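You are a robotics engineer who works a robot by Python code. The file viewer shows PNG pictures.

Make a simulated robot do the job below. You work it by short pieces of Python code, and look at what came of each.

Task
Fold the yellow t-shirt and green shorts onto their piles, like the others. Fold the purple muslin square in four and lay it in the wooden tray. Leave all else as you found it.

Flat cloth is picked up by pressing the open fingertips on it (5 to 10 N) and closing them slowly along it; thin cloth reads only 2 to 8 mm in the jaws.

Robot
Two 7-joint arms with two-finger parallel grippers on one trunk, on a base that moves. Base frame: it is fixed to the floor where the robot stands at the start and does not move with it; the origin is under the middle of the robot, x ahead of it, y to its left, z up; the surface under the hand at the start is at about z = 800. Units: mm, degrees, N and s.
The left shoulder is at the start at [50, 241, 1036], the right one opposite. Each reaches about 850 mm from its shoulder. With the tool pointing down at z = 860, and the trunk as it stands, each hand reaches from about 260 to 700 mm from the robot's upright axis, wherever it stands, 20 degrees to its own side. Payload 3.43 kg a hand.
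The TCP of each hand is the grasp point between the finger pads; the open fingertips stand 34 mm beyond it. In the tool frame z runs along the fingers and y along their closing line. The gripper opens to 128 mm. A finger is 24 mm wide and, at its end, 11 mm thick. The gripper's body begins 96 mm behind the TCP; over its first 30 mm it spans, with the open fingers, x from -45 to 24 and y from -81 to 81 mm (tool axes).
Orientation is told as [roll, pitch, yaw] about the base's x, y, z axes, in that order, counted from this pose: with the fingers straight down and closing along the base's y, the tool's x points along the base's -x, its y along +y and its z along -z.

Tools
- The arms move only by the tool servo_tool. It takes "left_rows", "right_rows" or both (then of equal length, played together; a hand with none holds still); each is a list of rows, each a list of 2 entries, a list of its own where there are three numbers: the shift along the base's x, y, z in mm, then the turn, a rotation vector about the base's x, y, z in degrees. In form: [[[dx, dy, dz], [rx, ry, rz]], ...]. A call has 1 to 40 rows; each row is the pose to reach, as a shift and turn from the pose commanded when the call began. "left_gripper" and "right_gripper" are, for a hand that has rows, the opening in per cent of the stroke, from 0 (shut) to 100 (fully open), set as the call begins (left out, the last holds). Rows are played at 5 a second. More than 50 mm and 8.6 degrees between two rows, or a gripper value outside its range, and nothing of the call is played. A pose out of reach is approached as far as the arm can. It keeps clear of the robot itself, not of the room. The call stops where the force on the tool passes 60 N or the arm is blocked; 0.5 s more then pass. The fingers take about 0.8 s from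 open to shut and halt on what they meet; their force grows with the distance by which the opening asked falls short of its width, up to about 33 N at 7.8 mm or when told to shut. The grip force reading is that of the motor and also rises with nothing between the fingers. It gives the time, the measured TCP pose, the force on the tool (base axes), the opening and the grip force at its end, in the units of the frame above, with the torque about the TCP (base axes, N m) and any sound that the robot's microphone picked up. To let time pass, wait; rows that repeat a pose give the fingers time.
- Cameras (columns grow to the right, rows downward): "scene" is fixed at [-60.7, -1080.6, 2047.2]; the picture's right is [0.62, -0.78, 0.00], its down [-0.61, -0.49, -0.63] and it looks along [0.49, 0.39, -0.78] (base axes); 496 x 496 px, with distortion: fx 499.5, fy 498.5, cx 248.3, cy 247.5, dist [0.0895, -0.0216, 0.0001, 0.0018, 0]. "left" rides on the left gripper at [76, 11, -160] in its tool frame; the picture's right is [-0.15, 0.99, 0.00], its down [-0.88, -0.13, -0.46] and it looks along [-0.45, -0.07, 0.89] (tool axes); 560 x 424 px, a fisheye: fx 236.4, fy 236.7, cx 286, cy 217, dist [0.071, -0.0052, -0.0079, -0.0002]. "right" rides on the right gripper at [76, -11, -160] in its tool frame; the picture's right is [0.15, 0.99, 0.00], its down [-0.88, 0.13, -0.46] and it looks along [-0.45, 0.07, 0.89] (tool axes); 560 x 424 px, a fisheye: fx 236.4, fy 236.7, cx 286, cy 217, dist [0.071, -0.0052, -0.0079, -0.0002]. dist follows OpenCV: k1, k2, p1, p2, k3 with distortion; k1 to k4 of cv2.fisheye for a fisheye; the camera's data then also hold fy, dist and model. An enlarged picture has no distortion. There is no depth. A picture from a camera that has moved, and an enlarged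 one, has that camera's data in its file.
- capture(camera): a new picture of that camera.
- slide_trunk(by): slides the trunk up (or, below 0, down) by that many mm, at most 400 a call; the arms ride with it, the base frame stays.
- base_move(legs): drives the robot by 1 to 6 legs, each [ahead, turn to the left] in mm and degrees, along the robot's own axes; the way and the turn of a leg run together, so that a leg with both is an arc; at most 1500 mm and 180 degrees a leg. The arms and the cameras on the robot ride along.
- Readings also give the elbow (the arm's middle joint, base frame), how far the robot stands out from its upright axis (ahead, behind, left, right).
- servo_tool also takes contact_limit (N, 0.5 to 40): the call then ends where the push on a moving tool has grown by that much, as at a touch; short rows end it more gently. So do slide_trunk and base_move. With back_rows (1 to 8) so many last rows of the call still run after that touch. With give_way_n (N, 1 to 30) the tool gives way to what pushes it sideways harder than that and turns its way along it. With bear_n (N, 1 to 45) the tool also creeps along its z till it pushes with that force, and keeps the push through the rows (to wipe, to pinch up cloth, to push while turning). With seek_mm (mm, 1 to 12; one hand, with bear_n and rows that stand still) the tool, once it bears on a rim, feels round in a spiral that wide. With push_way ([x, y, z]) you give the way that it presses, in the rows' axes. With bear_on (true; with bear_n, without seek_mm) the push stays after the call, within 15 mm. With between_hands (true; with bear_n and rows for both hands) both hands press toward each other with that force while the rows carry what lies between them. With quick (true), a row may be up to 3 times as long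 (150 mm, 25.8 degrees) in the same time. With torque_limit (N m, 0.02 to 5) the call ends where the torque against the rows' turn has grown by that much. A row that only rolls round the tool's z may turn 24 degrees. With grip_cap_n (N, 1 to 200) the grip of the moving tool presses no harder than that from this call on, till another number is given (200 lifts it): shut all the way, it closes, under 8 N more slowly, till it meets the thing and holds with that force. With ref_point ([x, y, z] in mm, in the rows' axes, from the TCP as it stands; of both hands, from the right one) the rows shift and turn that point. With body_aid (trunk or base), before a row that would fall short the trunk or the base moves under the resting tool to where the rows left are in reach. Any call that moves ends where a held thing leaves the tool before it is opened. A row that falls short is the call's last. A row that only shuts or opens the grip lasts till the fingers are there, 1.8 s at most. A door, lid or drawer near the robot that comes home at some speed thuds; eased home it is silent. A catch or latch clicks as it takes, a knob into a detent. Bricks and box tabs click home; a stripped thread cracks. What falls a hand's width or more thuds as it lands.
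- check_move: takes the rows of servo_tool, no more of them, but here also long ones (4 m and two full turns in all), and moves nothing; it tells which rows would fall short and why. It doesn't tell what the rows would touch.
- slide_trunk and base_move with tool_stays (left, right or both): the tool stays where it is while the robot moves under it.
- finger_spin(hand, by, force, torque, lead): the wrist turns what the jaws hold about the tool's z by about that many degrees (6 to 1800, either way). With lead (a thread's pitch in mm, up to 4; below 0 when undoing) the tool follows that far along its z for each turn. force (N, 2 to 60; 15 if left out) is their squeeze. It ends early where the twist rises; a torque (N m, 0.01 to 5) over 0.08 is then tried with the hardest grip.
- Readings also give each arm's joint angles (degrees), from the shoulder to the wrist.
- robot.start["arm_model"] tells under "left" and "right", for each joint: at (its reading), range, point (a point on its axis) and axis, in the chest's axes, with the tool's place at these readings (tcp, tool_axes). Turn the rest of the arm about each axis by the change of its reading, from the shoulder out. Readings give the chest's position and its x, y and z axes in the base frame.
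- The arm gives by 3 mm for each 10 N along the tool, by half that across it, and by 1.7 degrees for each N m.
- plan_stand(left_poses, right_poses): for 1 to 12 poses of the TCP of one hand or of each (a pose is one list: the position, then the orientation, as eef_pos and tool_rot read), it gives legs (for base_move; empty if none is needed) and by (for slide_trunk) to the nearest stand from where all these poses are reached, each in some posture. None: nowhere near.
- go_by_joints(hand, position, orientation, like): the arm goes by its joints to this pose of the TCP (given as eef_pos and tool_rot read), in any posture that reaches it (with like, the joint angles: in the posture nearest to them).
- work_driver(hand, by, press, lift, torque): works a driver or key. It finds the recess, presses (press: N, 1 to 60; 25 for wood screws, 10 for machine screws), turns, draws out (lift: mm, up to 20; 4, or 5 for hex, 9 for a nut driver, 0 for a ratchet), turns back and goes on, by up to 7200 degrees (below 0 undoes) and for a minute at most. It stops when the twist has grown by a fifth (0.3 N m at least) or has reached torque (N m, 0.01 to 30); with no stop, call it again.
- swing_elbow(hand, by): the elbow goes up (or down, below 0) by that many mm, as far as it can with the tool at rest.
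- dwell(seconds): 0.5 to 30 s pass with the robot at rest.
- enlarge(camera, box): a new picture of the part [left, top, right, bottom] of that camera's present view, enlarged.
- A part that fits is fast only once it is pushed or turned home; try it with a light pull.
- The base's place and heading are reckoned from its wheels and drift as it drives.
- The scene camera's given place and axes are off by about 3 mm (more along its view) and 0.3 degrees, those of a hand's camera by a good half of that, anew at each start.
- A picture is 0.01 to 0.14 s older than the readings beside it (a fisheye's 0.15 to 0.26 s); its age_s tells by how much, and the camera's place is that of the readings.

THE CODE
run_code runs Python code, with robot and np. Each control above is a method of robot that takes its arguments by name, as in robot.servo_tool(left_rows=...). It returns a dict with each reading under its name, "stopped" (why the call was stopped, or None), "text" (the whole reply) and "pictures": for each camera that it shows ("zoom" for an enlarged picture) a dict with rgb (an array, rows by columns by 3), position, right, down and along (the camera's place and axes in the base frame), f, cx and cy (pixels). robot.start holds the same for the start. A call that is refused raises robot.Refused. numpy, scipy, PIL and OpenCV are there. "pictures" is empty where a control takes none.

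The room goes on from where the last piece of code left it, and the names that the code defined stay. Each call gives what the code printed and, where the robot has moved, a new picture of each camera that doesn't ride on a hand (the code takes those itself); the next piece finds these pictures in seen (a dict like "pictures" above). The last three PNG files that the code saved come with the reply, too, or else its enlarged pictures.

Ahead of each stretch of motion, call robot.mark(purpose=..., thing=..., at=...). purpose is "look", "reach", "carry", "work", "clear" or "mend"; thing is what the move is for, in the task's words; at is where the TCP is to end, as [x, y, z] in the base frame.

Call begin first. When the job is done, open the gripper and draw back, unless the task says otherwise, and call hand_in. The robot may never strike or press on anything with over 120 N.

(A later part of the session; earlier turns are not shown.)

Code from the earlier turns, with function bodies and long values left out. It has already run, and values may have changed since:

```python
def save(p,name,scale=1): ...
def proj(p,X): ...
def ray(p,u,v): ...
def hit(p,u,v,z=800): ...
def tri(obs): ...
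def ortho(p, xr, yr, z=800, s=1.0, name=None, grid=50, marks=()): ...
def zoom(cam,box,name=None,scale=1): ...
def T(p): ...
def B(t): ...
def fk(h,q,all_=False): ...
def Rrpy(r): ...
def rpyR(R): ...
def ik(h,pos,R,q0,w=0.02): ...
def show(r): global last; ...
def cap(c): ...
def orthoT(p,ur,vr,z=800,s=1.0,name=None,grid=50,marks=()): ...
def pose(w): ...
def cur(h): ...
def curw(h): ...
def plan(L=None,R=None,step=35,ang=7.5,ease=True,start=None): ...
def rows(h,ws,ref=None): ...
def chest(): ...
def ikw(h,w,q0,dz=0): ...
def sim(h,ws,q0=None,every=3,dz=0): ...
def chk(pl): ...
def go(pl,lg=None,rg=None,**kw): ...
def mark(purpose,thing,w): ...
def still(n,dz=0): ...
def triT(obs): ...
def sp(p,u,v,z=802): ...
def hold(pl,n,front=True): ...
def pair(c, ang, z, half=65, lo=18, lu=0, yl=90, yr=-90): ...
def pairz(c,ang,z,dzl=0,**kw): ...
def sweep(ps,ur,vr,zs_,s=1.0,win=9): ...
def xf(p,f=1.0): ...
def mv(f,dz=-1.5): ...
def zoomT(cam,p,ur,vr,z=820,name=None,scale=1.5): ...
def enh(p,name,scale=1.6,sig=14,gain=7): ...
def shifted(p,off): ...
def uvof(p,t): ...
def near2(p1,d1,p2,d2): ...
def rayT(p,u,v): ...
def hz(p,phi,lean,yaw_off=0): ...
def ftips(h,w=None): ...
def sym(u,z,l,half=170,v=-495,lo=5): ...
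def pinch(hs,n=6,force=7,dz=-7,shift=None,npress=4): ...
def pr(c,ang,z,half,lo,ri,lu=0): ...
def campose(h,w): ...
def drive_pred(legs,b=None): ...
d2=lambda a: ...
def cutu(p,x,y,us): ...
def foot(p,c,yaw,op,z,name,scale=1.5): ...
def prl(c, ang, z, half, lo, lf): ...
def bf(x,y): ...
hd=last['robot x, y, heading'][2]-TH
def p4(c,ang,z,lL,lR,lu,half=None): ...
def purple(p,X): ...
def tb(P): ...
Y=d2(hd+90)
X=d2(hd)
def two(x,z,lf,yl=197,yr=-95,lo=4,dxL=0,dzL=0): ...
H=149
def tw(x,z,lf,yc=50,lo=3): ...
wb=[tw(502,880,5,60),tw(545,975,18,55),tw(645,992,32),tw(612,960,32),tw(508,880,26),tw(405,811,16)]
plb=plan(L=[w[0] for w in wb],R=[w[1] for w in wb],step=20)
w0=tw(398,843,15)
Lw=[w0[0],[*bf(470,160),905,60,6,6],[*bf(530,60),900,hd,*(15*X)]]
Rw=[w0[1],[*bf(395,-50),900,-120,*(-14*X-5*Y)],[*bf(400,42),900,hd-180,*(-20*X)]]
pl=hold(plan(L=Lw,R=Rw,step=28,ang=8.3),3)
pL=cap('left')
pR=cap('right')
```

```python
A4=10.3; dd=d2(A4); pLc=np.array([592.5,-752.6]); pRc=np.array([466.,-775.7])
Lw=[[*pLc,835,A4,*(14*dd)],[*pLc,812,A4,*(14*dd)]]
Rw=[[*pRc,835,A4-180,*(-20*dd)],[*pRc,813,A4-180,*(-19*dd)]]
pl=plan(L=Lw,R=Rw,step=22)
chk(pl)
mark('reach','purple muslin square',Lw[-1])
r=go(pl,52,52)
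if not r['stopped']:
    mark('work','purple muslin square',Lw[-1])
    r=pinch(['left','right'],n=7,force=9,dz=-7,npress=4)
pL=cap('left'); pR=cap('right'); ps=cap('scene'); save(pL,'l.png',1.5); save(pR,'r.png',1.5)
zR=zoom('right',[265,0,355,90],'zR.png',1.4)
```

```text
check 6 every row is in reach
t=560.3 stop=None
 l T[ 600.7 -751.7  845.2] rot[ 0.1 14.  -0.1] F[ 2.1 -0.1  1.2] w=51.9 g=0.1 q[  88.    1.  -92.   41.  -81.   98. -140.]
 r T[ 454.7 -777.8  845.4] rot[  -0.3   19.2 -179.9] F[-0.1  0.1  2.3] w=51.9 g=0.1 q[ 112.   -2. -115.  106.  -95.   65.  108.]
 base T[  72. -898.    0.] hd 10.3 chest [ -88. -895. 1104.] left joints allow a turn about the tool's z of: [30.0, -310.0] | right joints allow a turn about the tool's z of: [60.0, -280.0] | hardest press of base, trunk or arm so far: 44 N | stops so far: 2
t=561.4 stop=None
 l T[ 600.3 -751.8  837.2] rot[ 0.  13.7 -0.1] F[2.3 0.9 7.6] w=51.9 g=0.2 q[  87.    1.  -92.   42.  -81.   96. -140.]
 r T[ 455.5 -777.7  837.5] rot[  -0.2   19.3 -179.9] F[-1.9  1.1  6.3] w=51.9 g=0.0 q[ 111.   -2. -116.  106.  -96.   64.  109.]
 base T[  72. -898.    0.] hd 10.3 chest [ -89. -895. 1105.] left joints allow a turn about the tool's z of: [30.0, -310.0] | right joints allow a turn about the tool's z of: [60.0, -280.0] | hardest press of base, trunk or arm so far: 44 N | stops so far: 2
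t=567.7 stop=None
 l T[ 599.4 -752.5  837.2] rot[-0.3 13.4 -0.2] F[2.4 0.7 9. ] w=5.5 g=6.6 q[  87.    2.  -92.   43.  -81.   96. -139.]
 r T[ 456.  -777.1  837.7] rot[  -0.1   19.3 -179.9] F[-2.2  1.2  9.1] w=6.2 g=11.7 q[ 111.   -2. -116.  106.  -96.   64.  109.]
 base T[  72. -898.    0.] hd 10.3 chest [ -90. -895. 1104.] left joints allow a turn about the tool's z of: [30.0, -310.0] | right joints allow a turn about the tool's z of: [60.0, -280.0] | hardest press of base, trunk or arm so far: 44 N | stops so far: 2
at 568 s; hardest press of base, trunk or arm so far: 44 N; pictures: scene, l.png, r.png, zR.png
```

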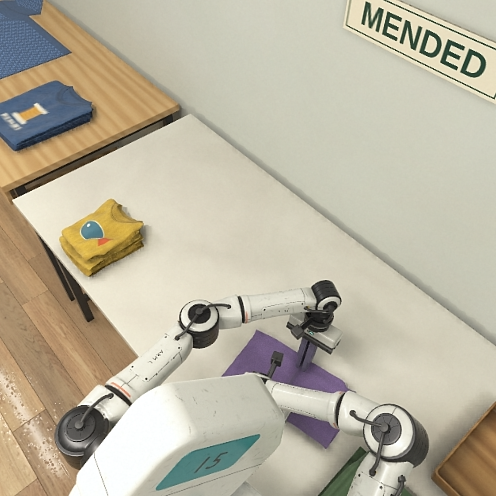

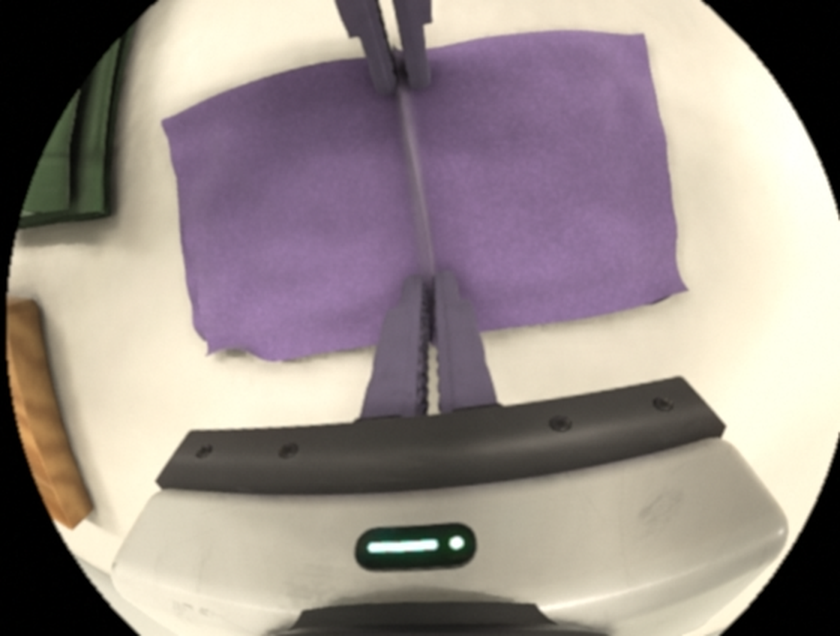

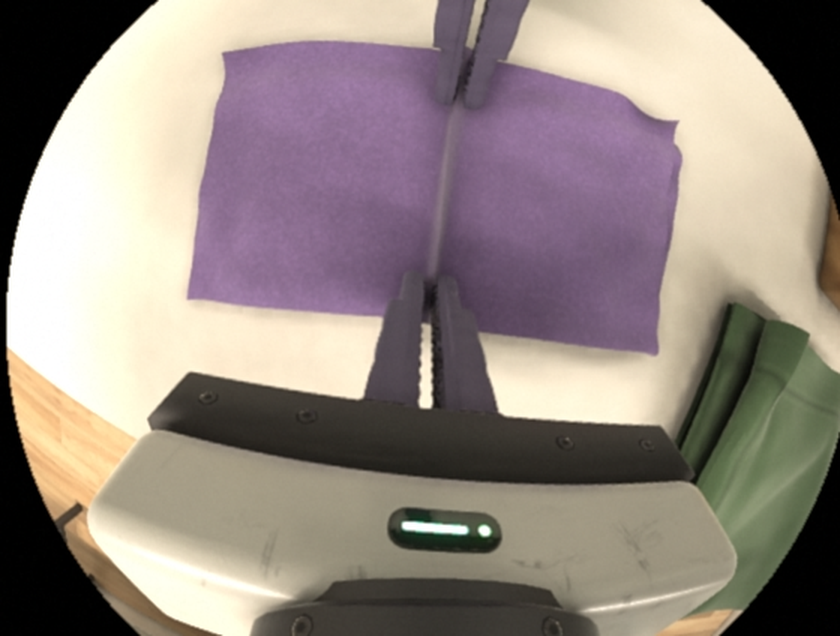

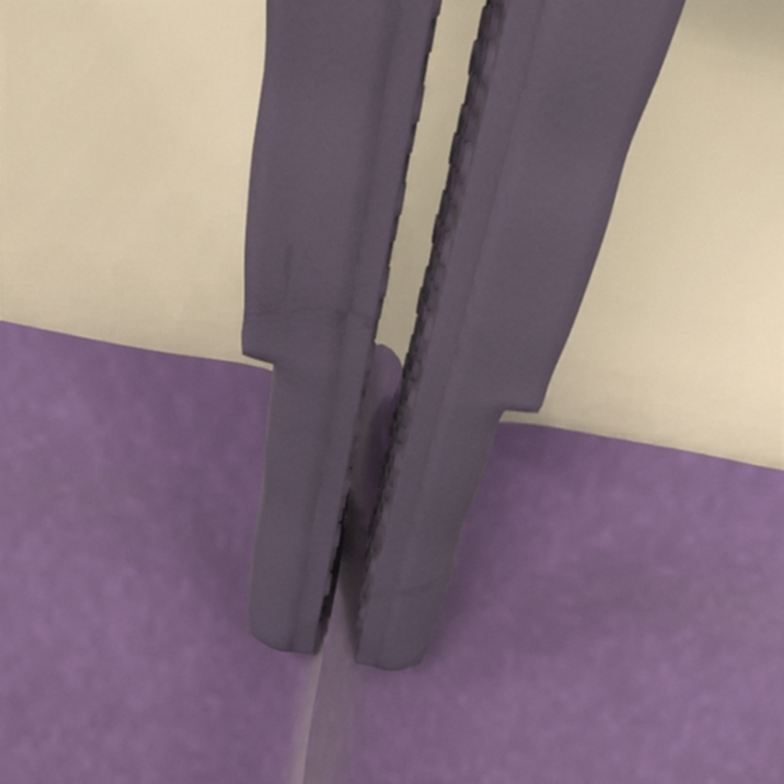

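```python
wl,wr=curw('left'),curw('right'); c4=(wl[:2]+wr[:2])/2; H4=np.linalg.norm(wl[:2]-wr[:2])/2; print(H4,tb(np.r_[c4,0]))
ws=[p4(bf(468,44),11,895,13,19,0)]
pl=plan(L=[w[0] for w in ws],R=[w[1] for w in ws],step=22,ang=7.5)
mark('carry','purple muslin square',ws[-1][0])
r=go(pl,0,0,grip_cap_n=200)
pL=cap('left'); pR=cap('right'); ps=cap('scene'); save(pL,'l.png',1.5); save(pR,'r.png',1.5)
zS=zoom('scene',[220,310,370,460],'zS.png',1.6)
```

```text
63.19662920200624 [474.  50.   0.]
t=569.3 stop=None
 l T[ 594.  -757.2  924.1] rot[ 0.2 13.7  0.8] F[2.  0.4 1.2] w=2.0 g=32.3 q[  95.    2.  -89.   45.  -78.  104. -135.]
 r T[ 452.  -785.6  924.5] rot[  -0.1   18.5 -179.5] F[-1.1  0.1 -0.3] w=2.7 g=33.0 q[ 118.    4. -106.  108.  -85.   72.  101.]
 base T[  72. -898.    0.] hd 10.3 chest [ -88. -895. 1104.] left joints allow a turn about the tool's z of: [30.0, -310.0] | right joints allow a turn about the tool's z of: [70.0, -270.0] | hardest press of base, trunk or arm so far: 44 N | stops so far: 2
at 569 s; hardest press of base, trunk or arm so far: 44 N; pictures: scene, l.png, r.png, zS.png
```

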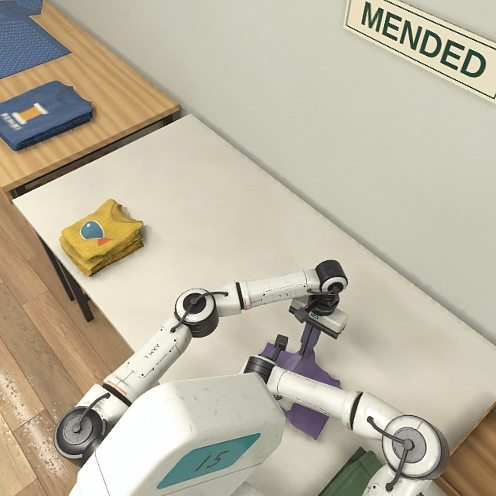

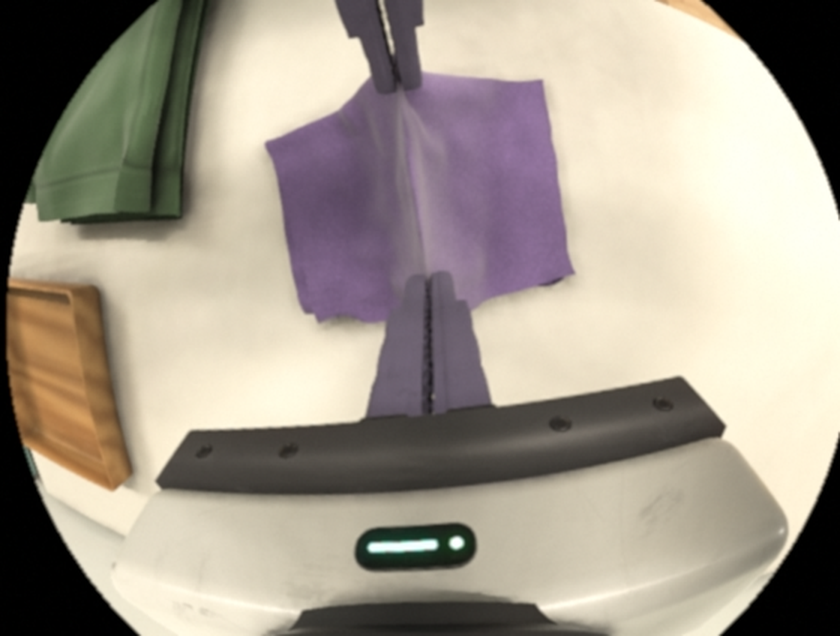

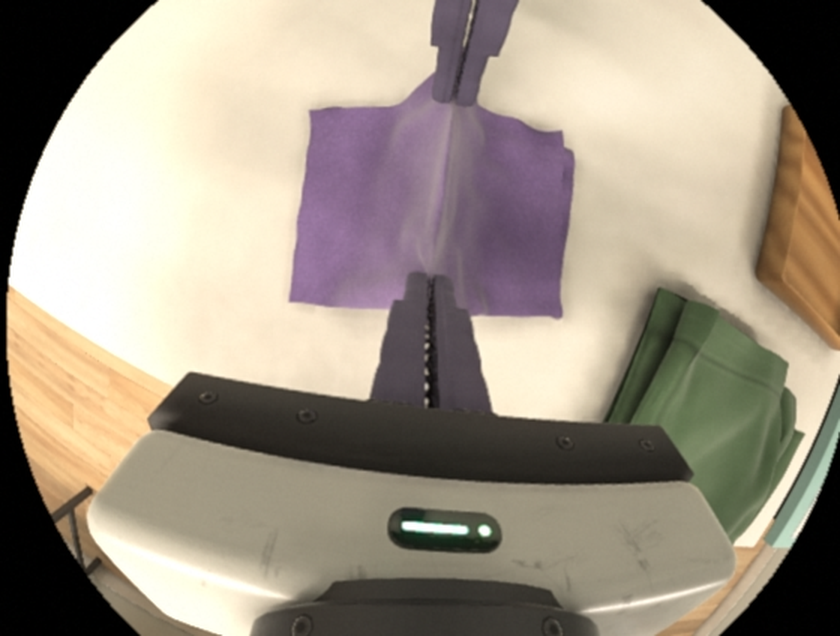

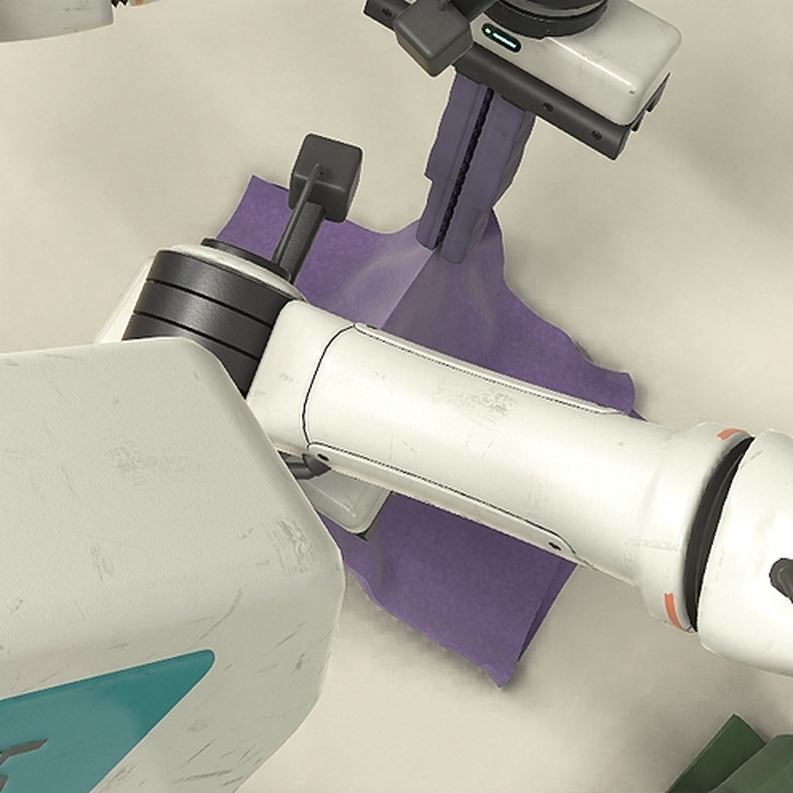

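```python
zR=zoom('right',[265,0,355,90],'zR.png',1.4)
zL=zoom('left',[220,0,310,90],'zL.png',1.4)
zS=zoom('scene',[288,340,328,380],'zS.png',1.5)
```

```text
at 569 s; hardest press of base, trunk or arm so far: 44 N; pictures: zR.png, zL.png, zS.png
```

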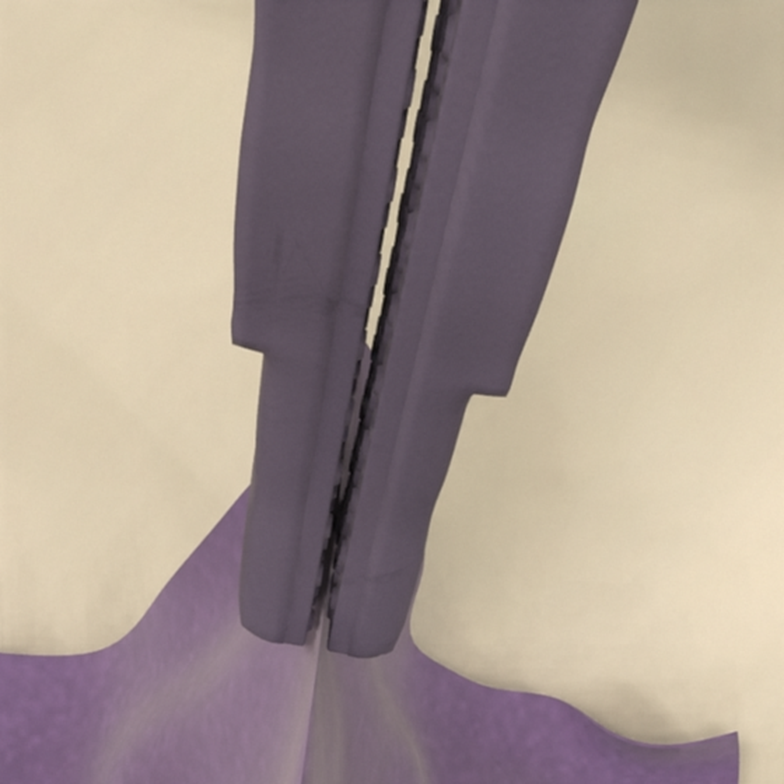

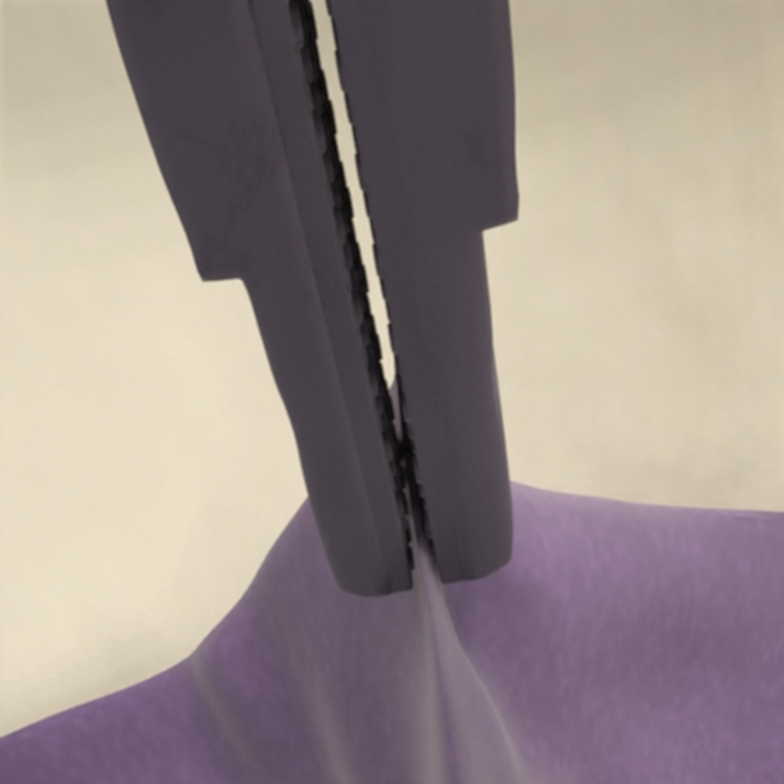

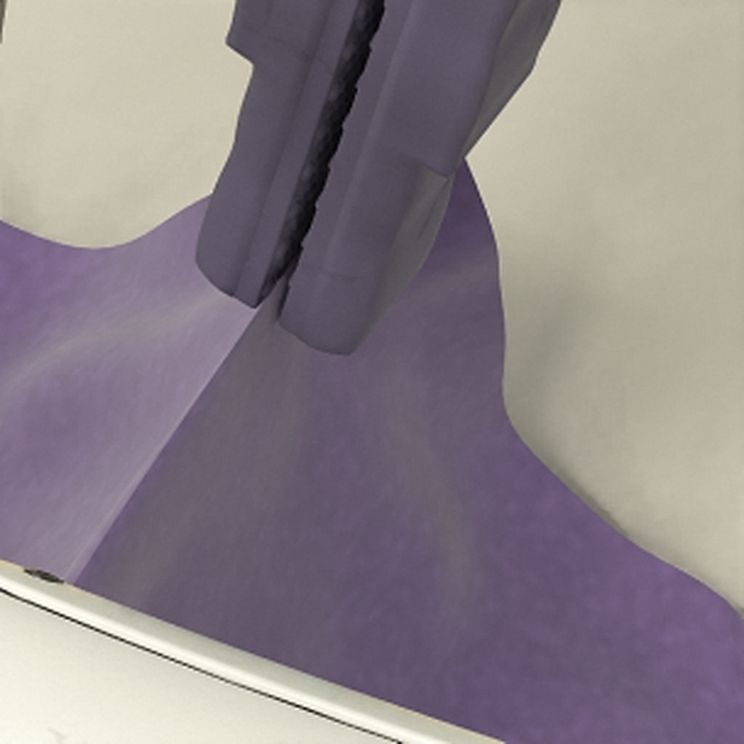

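```python
wl=curw('left')
mark('mend','purple muslin square',wl)
r=show(robot.servo_tool(left_rows=still(3),left_gripper=60/1.28))
pL=cap('left'); pR=cap('right'); save(pL,'l.png',1.5)
zR=zoom('right',[245,0,375,130],'zR.png',1.5)
zS=zoom('scene',[275,330,345,400],'zS.png',1.6)
```

```text
t=570.9 stop=None
 l T[ 594.  -757.1  924.1] rot[ 0.2 13.7  0.8] F[2.  0.9 0.7] w=60.1 g=0.1 q[  95.    2.  -89.   45.  -78.  104. -135.]
 r T[ 451.9 -785.6  923.9] rot[  -0.1   18.5 -179.4] F[-1.1  0.3 -0.4] w=2.7 g=33.2 q[ 118.    4. -107.  108.  -85.   72.  101.]
 base T[  72. -898.    0.] hd 10.3 chest [ -88. -895. 1104.] left joints allow a turn about the tool's z of: [30.0, -310.0] | hardest press of base, trunk or arm so far: 44 N | stops so far: 2
at 571 s; hardest press of base, trunk or arm so far: 44 N; pictures: scene, l.png, zR.png, zS.png
```

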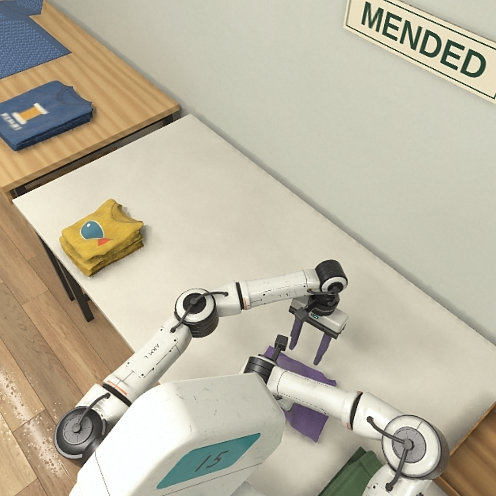

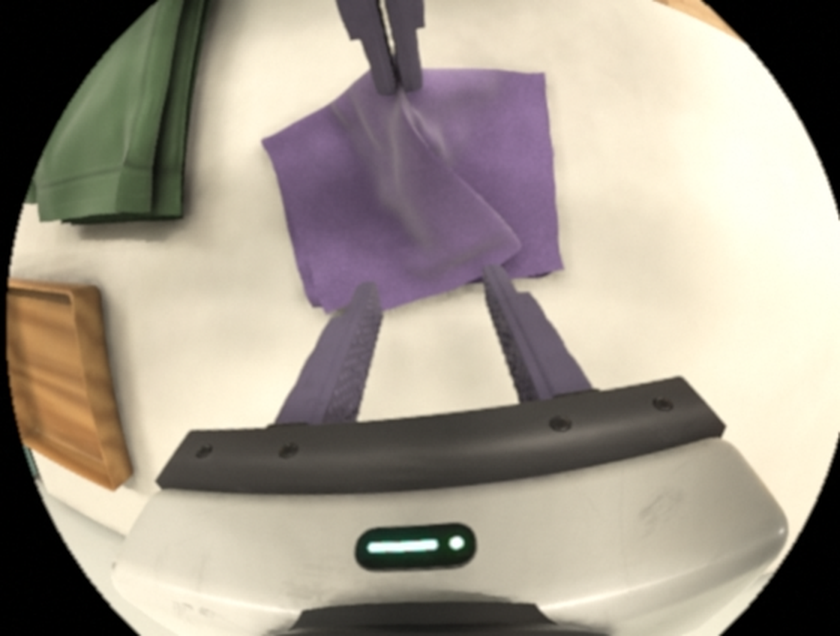

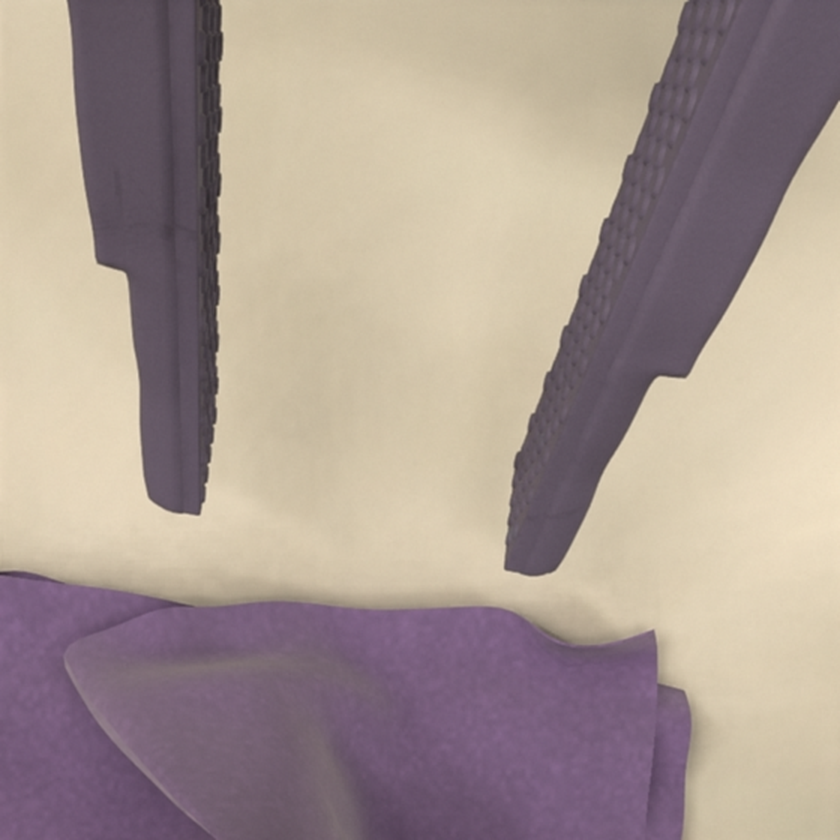

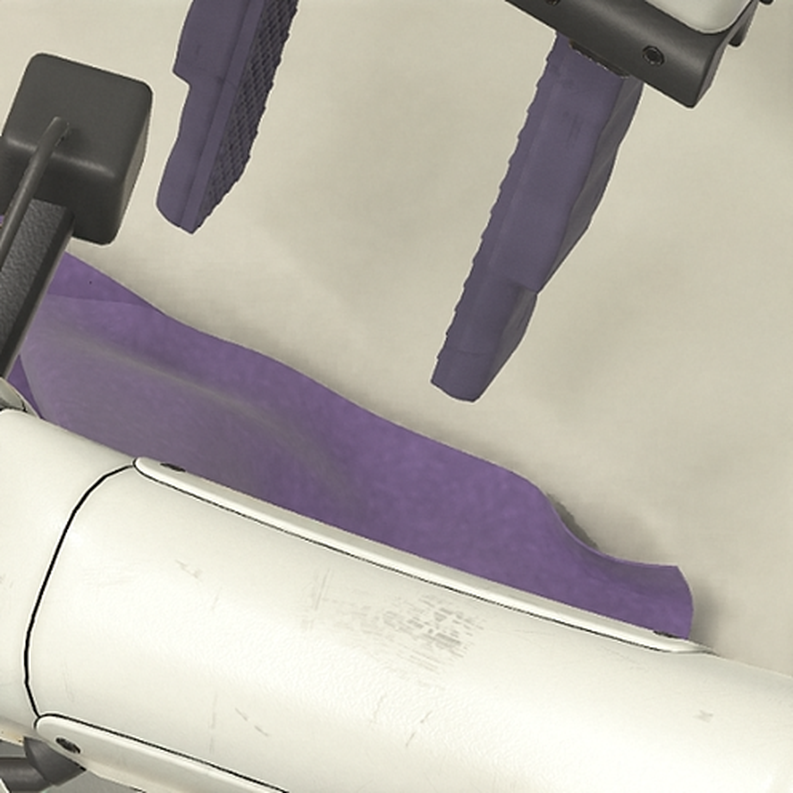

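```python
import inspect
print(curw('left'),curw('right'))
```

```text
[ 586.11667884 -758.51829216  891.06753117   11.07597439   13.48252823    2.43939893] [ 462.52376475 -783.45272618  891.65704483 -169.08371396  -18.14697532   -3.59818519]
at 571 s; hardest press of base, trunk or arm so far: 44 N; pictures: none, as the robot has not moved
```

```python
ps=cap('scene'); pl_=cap('left'); pr_=cap('right')
c=np.array(proj(ps,B([540,-770,800])))
print(c)
z=zoom('scene',[int(c[0]-70),int(c[1]-70),int(c[0]+70),int(c[1]+70)],'a.png',1.5)
save(pl_,'b.png',1.8); save(pr_,'c.png',1.8)
```

```text
[290.43594808 401.69525094]
at 571 s; hardest press of base, trunk or arm so far: 44 N; pictures: a.png, b.png, c.png
```

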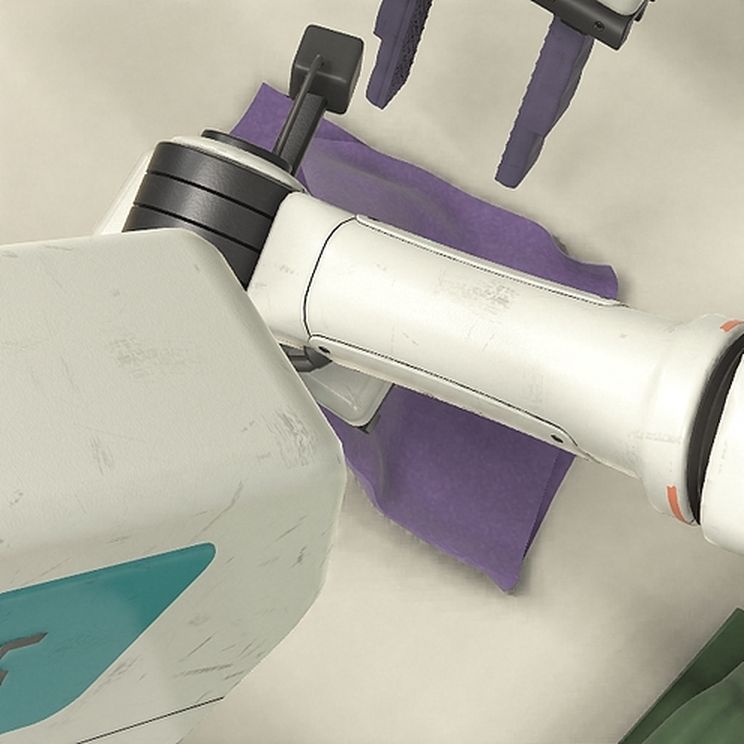

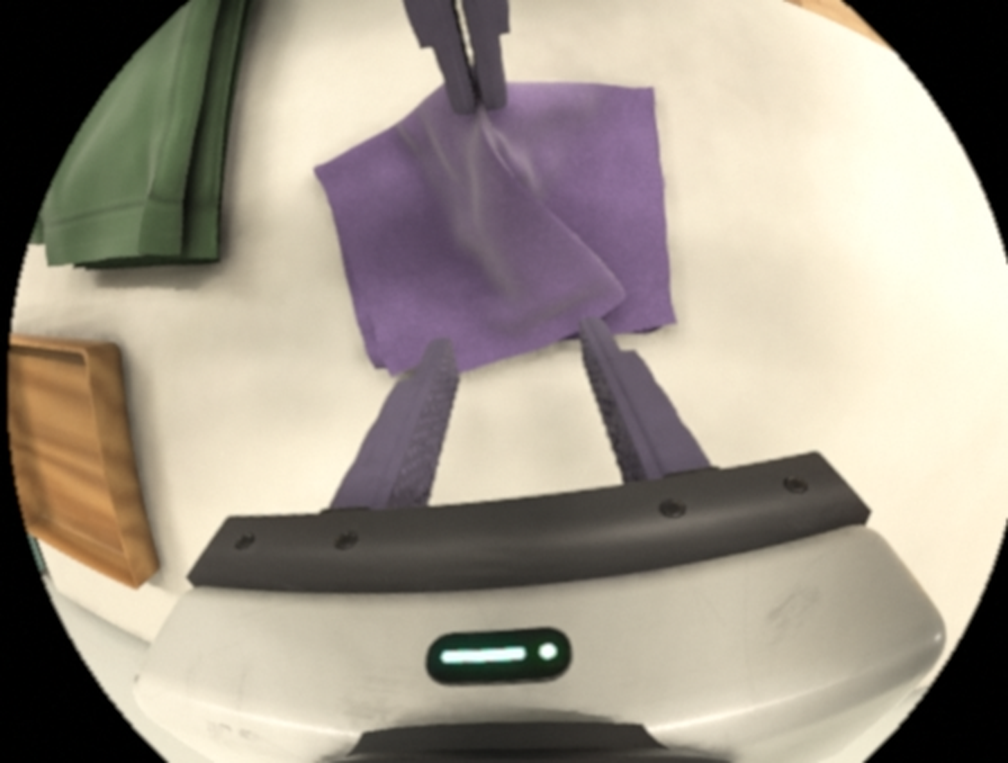

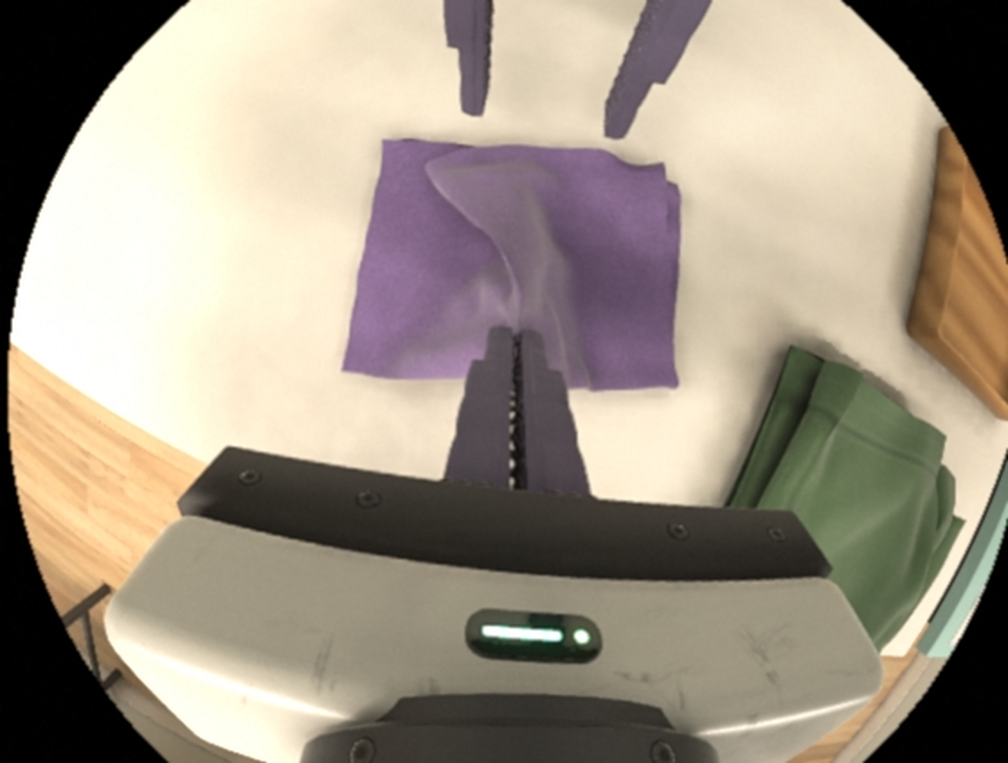

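```python
zl=zoom('left',[190,110,390,230],'a.png',2)
zr=zoom('right',[200,60,390,170],'b.png',2)
o=orthoT(pr_,(400,700),(-950,-600),z=803,s=2.5,name='c.png',grid=50)
print(zl['rgb'].shape)
```

```text
(560, 560, 3)
at 571 s; hardest press of base, trunk or arm so far: 44 N; pictures: a.png, b.png, c.png
```

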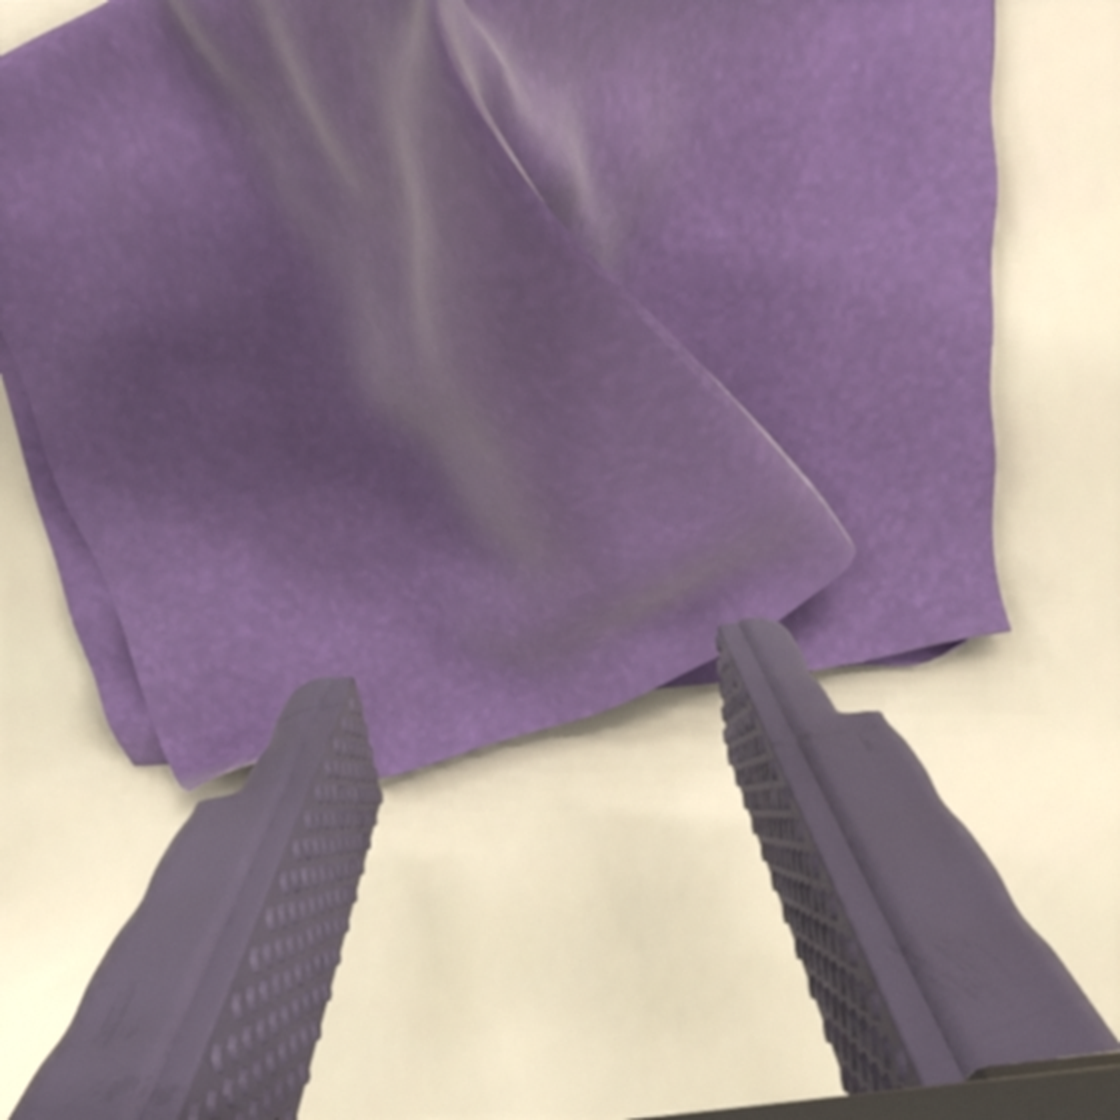

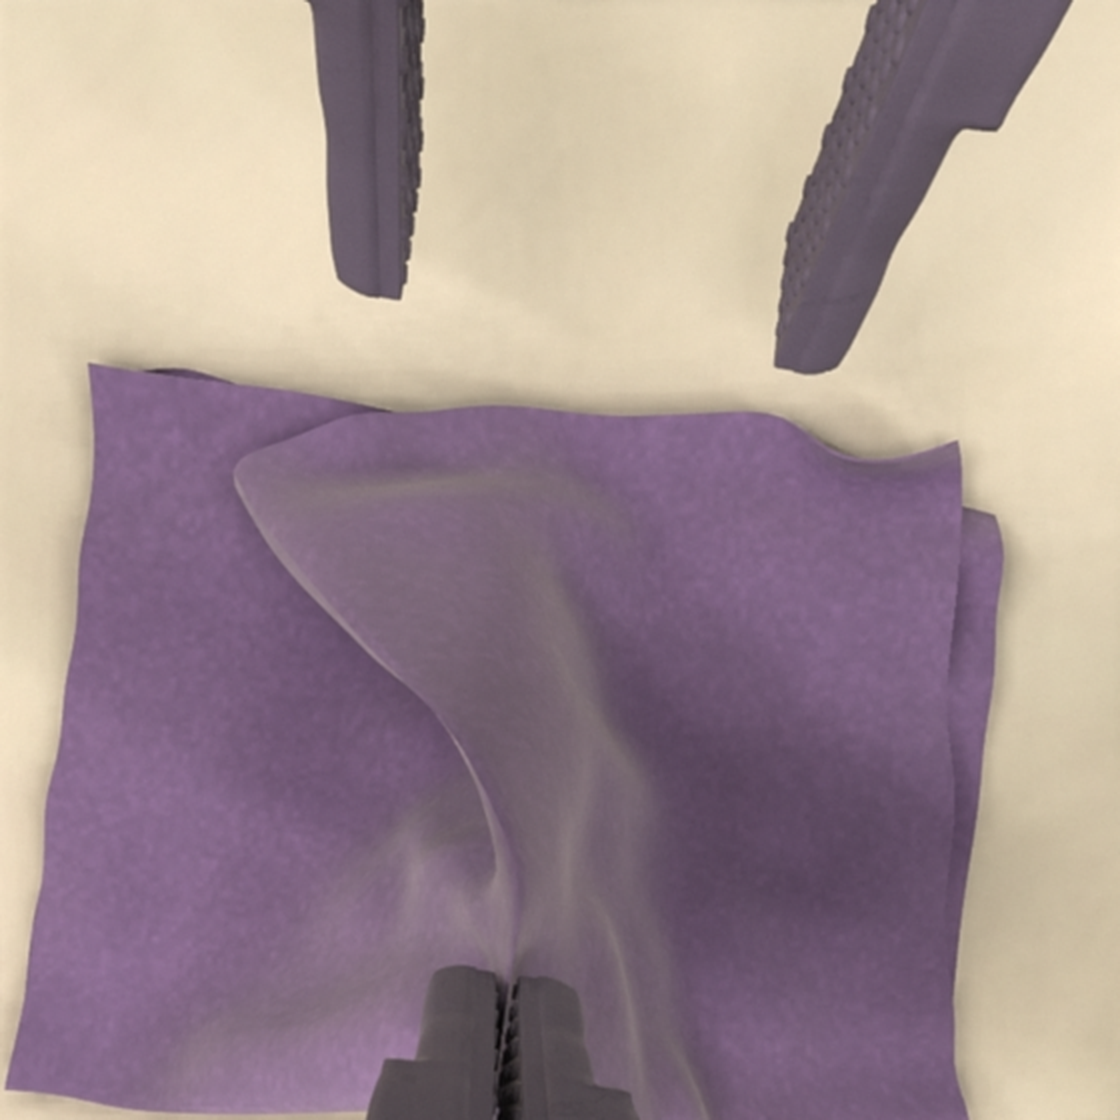

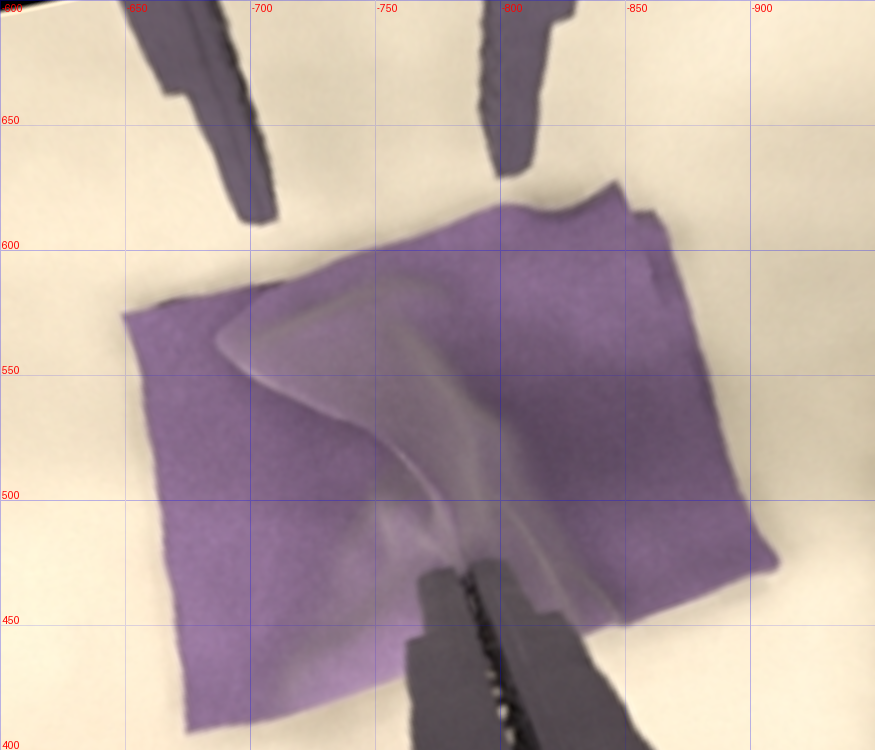

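```python
for nm,px in dict(farL=(384/1.8,140/1.8),nearL=(343/1.8,371/1.8),nearR=(678/1.8,387/1.8),farR_top=(664/1.8,163/1.8),farR_bot=(680/1.8,185/1.8)).items():
    P=T(hit(pr_,*px,803)) if True else None
    print(nm,P.round(),tb(P))
for nm,px in dict(farL=(676/1.8,322/1.8),nearL=(654/1.8,88/1.8),nearR=(315/1.8,169/1.8),farR_top=(388/1.8,374/1.8)).items():
    P=T(hit(pl_,*px,803))
    print('L',nm,P.round(),tb(P))
print(tb(curw('left')),tb(curw('right')),hd)
```

```text
farL [ 574. -651.  803.] [538. 154. 803.]
nearL [ 407. -676.  803.] [369. 159. 803.]
nearR [ 474. -913.  803.] [393. -86. 803.]
farR_top [ 628. -847.  803.] [556. -49. 803.]
farR_bot [ 616. -864.  803.] [542. -64. 803.]
L farL [ 571. -648.  803.] [536. 157. 803.]
L nearL [ 405. -672.  803.] [368. 163. 803.]
L nearR [ 471. -912.  803.] [390. -85. 803.]
L farR_top [ 620. -852.  803.] [548. -52. 803.]
[531.  46. 891.] [405.  43. 892.] 10.3
at 571 s; hardest press of base, trunk or arm so far: 44 N; pictures: none, as the robot has not moved
```

```python
wl=curw('left'); wr=curw('right')
r1=wr.copy(); r1[:2]=bf(407,68); r1[2]=843
pA=plan(R=[r1],step=25)
a2=p4(bf(467,52),22,888,14,18,0,half=66)
a3=p4(bf(464,46),58,888,13,14,0,half=80)
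a4=p4(bf(461,44),92,866,10,11,0,half=92)
eL=[*bf(453,137),826,hd+88,*(10*Y)]; eR=[*bf(468,-48),826,hd-90+11,*(-10*d2(hd+101))]
pB=plan(L=[a2[0],a3[0],a4[0],eL],R=[a2[1],a3[1],a4[1],eR],start={'left':wl,'right':r1})
chk({'left':np.vstack([wl,pB['left']]),'right':np.vstack([r1,pB['right']])})
sim('left',pB['left'],every=4); sim('right',pB['right'],every=4)
```

```text
check 17 every row is in reach
l 0 [ 586 -753  890   14   13    3] q [  95    4  -89   46  -78  104 -132] e0.0 elb [ 385 -595 1130] wr [ 648 -738 1152]
l 4 [ 575 -717  888   41   10    9] q [  94   18  -88   61  -75   98 -104] e0.0 elb [ 363 -525 1125] wr [ 623 -674 1150]
l 8 [ 551 -694  886   69    5   11] q [ 94  30 -88  79 -76  91 -71] e0.0 elb [ 331 -468 1126] wr [ 574 -643 1150]
l 12 [ 512 -681  863   93   -1   10] q [ 94  40 -91  98 -80  84 -39] e0.0 elb [ 293 -425 1121] wr [ 509 -634 1129]
l 15 [ 493 -682  826   98   -2   10] q [ 91  43 -93 105 -85  78 -31] e0.0 elb [ 282 -415 1106] wr [ 485 -636 1092]
r 0 [ 460 -767  859 -166  -18   -5] q [ 115    0 -109  106  -89   69  101] e0.0 elb [  441 -1059  1229] wr [ 378 -788 1115]
r 4 [ 467 -818  888 -139  -12  -10] q [ 115   18 -106  115  -86   66   66] e0.0 elb [  448 -1154  1228] wr [ 411 -866 1148]
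r 8 [ 488 -848  886 -112   -5  -12] q [ 111   27 -105  112  -80   67   25] e0.0 elb [  450 -1199  1202] wr [ 464 -903 1149]
r 12 [ 523 -864  863  -86    1  -11] q [ 104   28 -103  101  -76   71  -14] e0.0 elb [  458 -1205  1170] wr [ 527 -915 1129]
r 15 [ 541 -862  826  -69    4   -9] q [  99   25 -104   92  -76   72  -37] e0.0 elb [  466 -1187  1143] wr [ 558 -905 1092]
at 571 s; hardest press of base, trunk or arm so far: 44 N; pictures: scene
```

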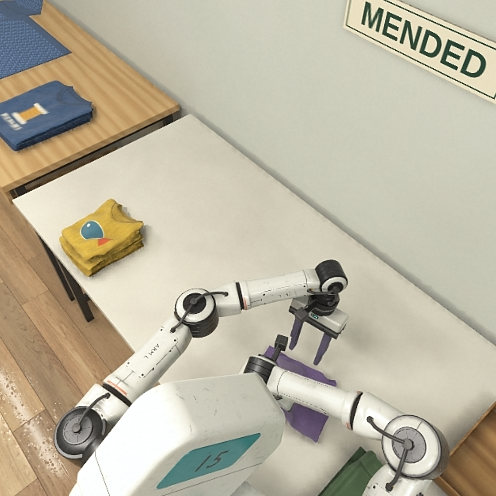

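```python
print(curw('left').round(),curw('right').round())
assert np.linalg.norm(curw('right')[:3]-wr[:3])<2 and np.linalg.norm(curw('left')[:3]-wl[:3])<2
mark('mend','purple muslin square',r1)
go(pA)
go({'right':np.tile(r1,(2,1))},rg=30)
pB=plan(L=[a2[0],a3[0],a4[0],eL],R=[a2[1],a3[1],a4[1],eR])
mark('mend','purple muslin square',eL)
go(pB,110,110)
pl_=cap('left'); pr_=cap('right')
foot(pl_,eL[:2],eL[3],110,[803],'a.png',1.8); foot(pr_,eR[:2],eR[3],110,[803],'b.png',1.8)
```

```text
[ 586. -759.  891.   11.   13.    2.] [ 463. -783.  892. -169.  -18.   -4.]
t=572.1 stop=None
 l T[ 594.  -757.1  924. ] rot[ 0.2 13.7  0.8] F[1.9 0.9 0.8] w=60.1 g=0.1 q[  95.    2.  -89.   45.  -78.  104. -135.]
 r T[ 448.7 -761.1  874.6] rot[  -0.1   18.8 -179.5] F[-0.6  1.1  1.4] w=2.7 g=33.1 q[ 113.   -3. -111.  104.  -91.   68.  105.]
 base T[  72. -898.    0.] hd 10.3 chest [ -88. -895. 1104.] right joints allow a turn about the tool's z of: [60.0, -270.0] | hardest press of base, trunk or arm so far: 44 N | stops so far: 2
t=573.0 stop=None
 l T[ 594.  -757.1  924. ] rot[ 0.2 13.7  0.8] F[1.9 0.8 0.7] w=60.1 g=0.1 q[  95.    2.  -89.   45.  -78.  104. -135.]
 r T[ 450.  -761.1  875.7] rot[  -0.1   18.8 -179.5] F[0.3 0.9 1.9] w=29.6 g=0.0 q[ 113.   -2. -110.  104.  -91.   68.  105.]
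 base T[  72. -898.    0.] hd 10.3 chest [ -88. -895. 1104.] right joints allow a turn about the tool's z of: [70.0, -270.0] | hardest press of base, trunk or arm so far: 44 N | stops so far: 2
t=576.7 stop=None
 l T[ 492.5 -676.7  859.5] rot[-0.2  9.7 88.2] F[0.7 0.4 0.1] w=110.0 g=0.0 q[ 91.  43. -94. 104. -85.  79. -31.]
 r T[ 544.  -866.3  859.5] rot[ -0.3   9.6 -78.7] F[-1.   0.4  1.8] w=110.4 g=0.0 q[  99.   24. -104.   92.  -76.   72.  -38.]
 base T[  72. -898.    0.] hd 10.3 chest [ -88. -895. 1103.] left joints allow a turn about the tool's z of: [140.0, -200.0] | right joints allow a turn about the tool's z of: [230.0, -130.0] | hardest press of base, trunk or arm so far: 44 N | stops so far: 2
at 577 s; hardest press of base, trunk or arm so far: 44 N; pictures: scene, a.png, b.png
```

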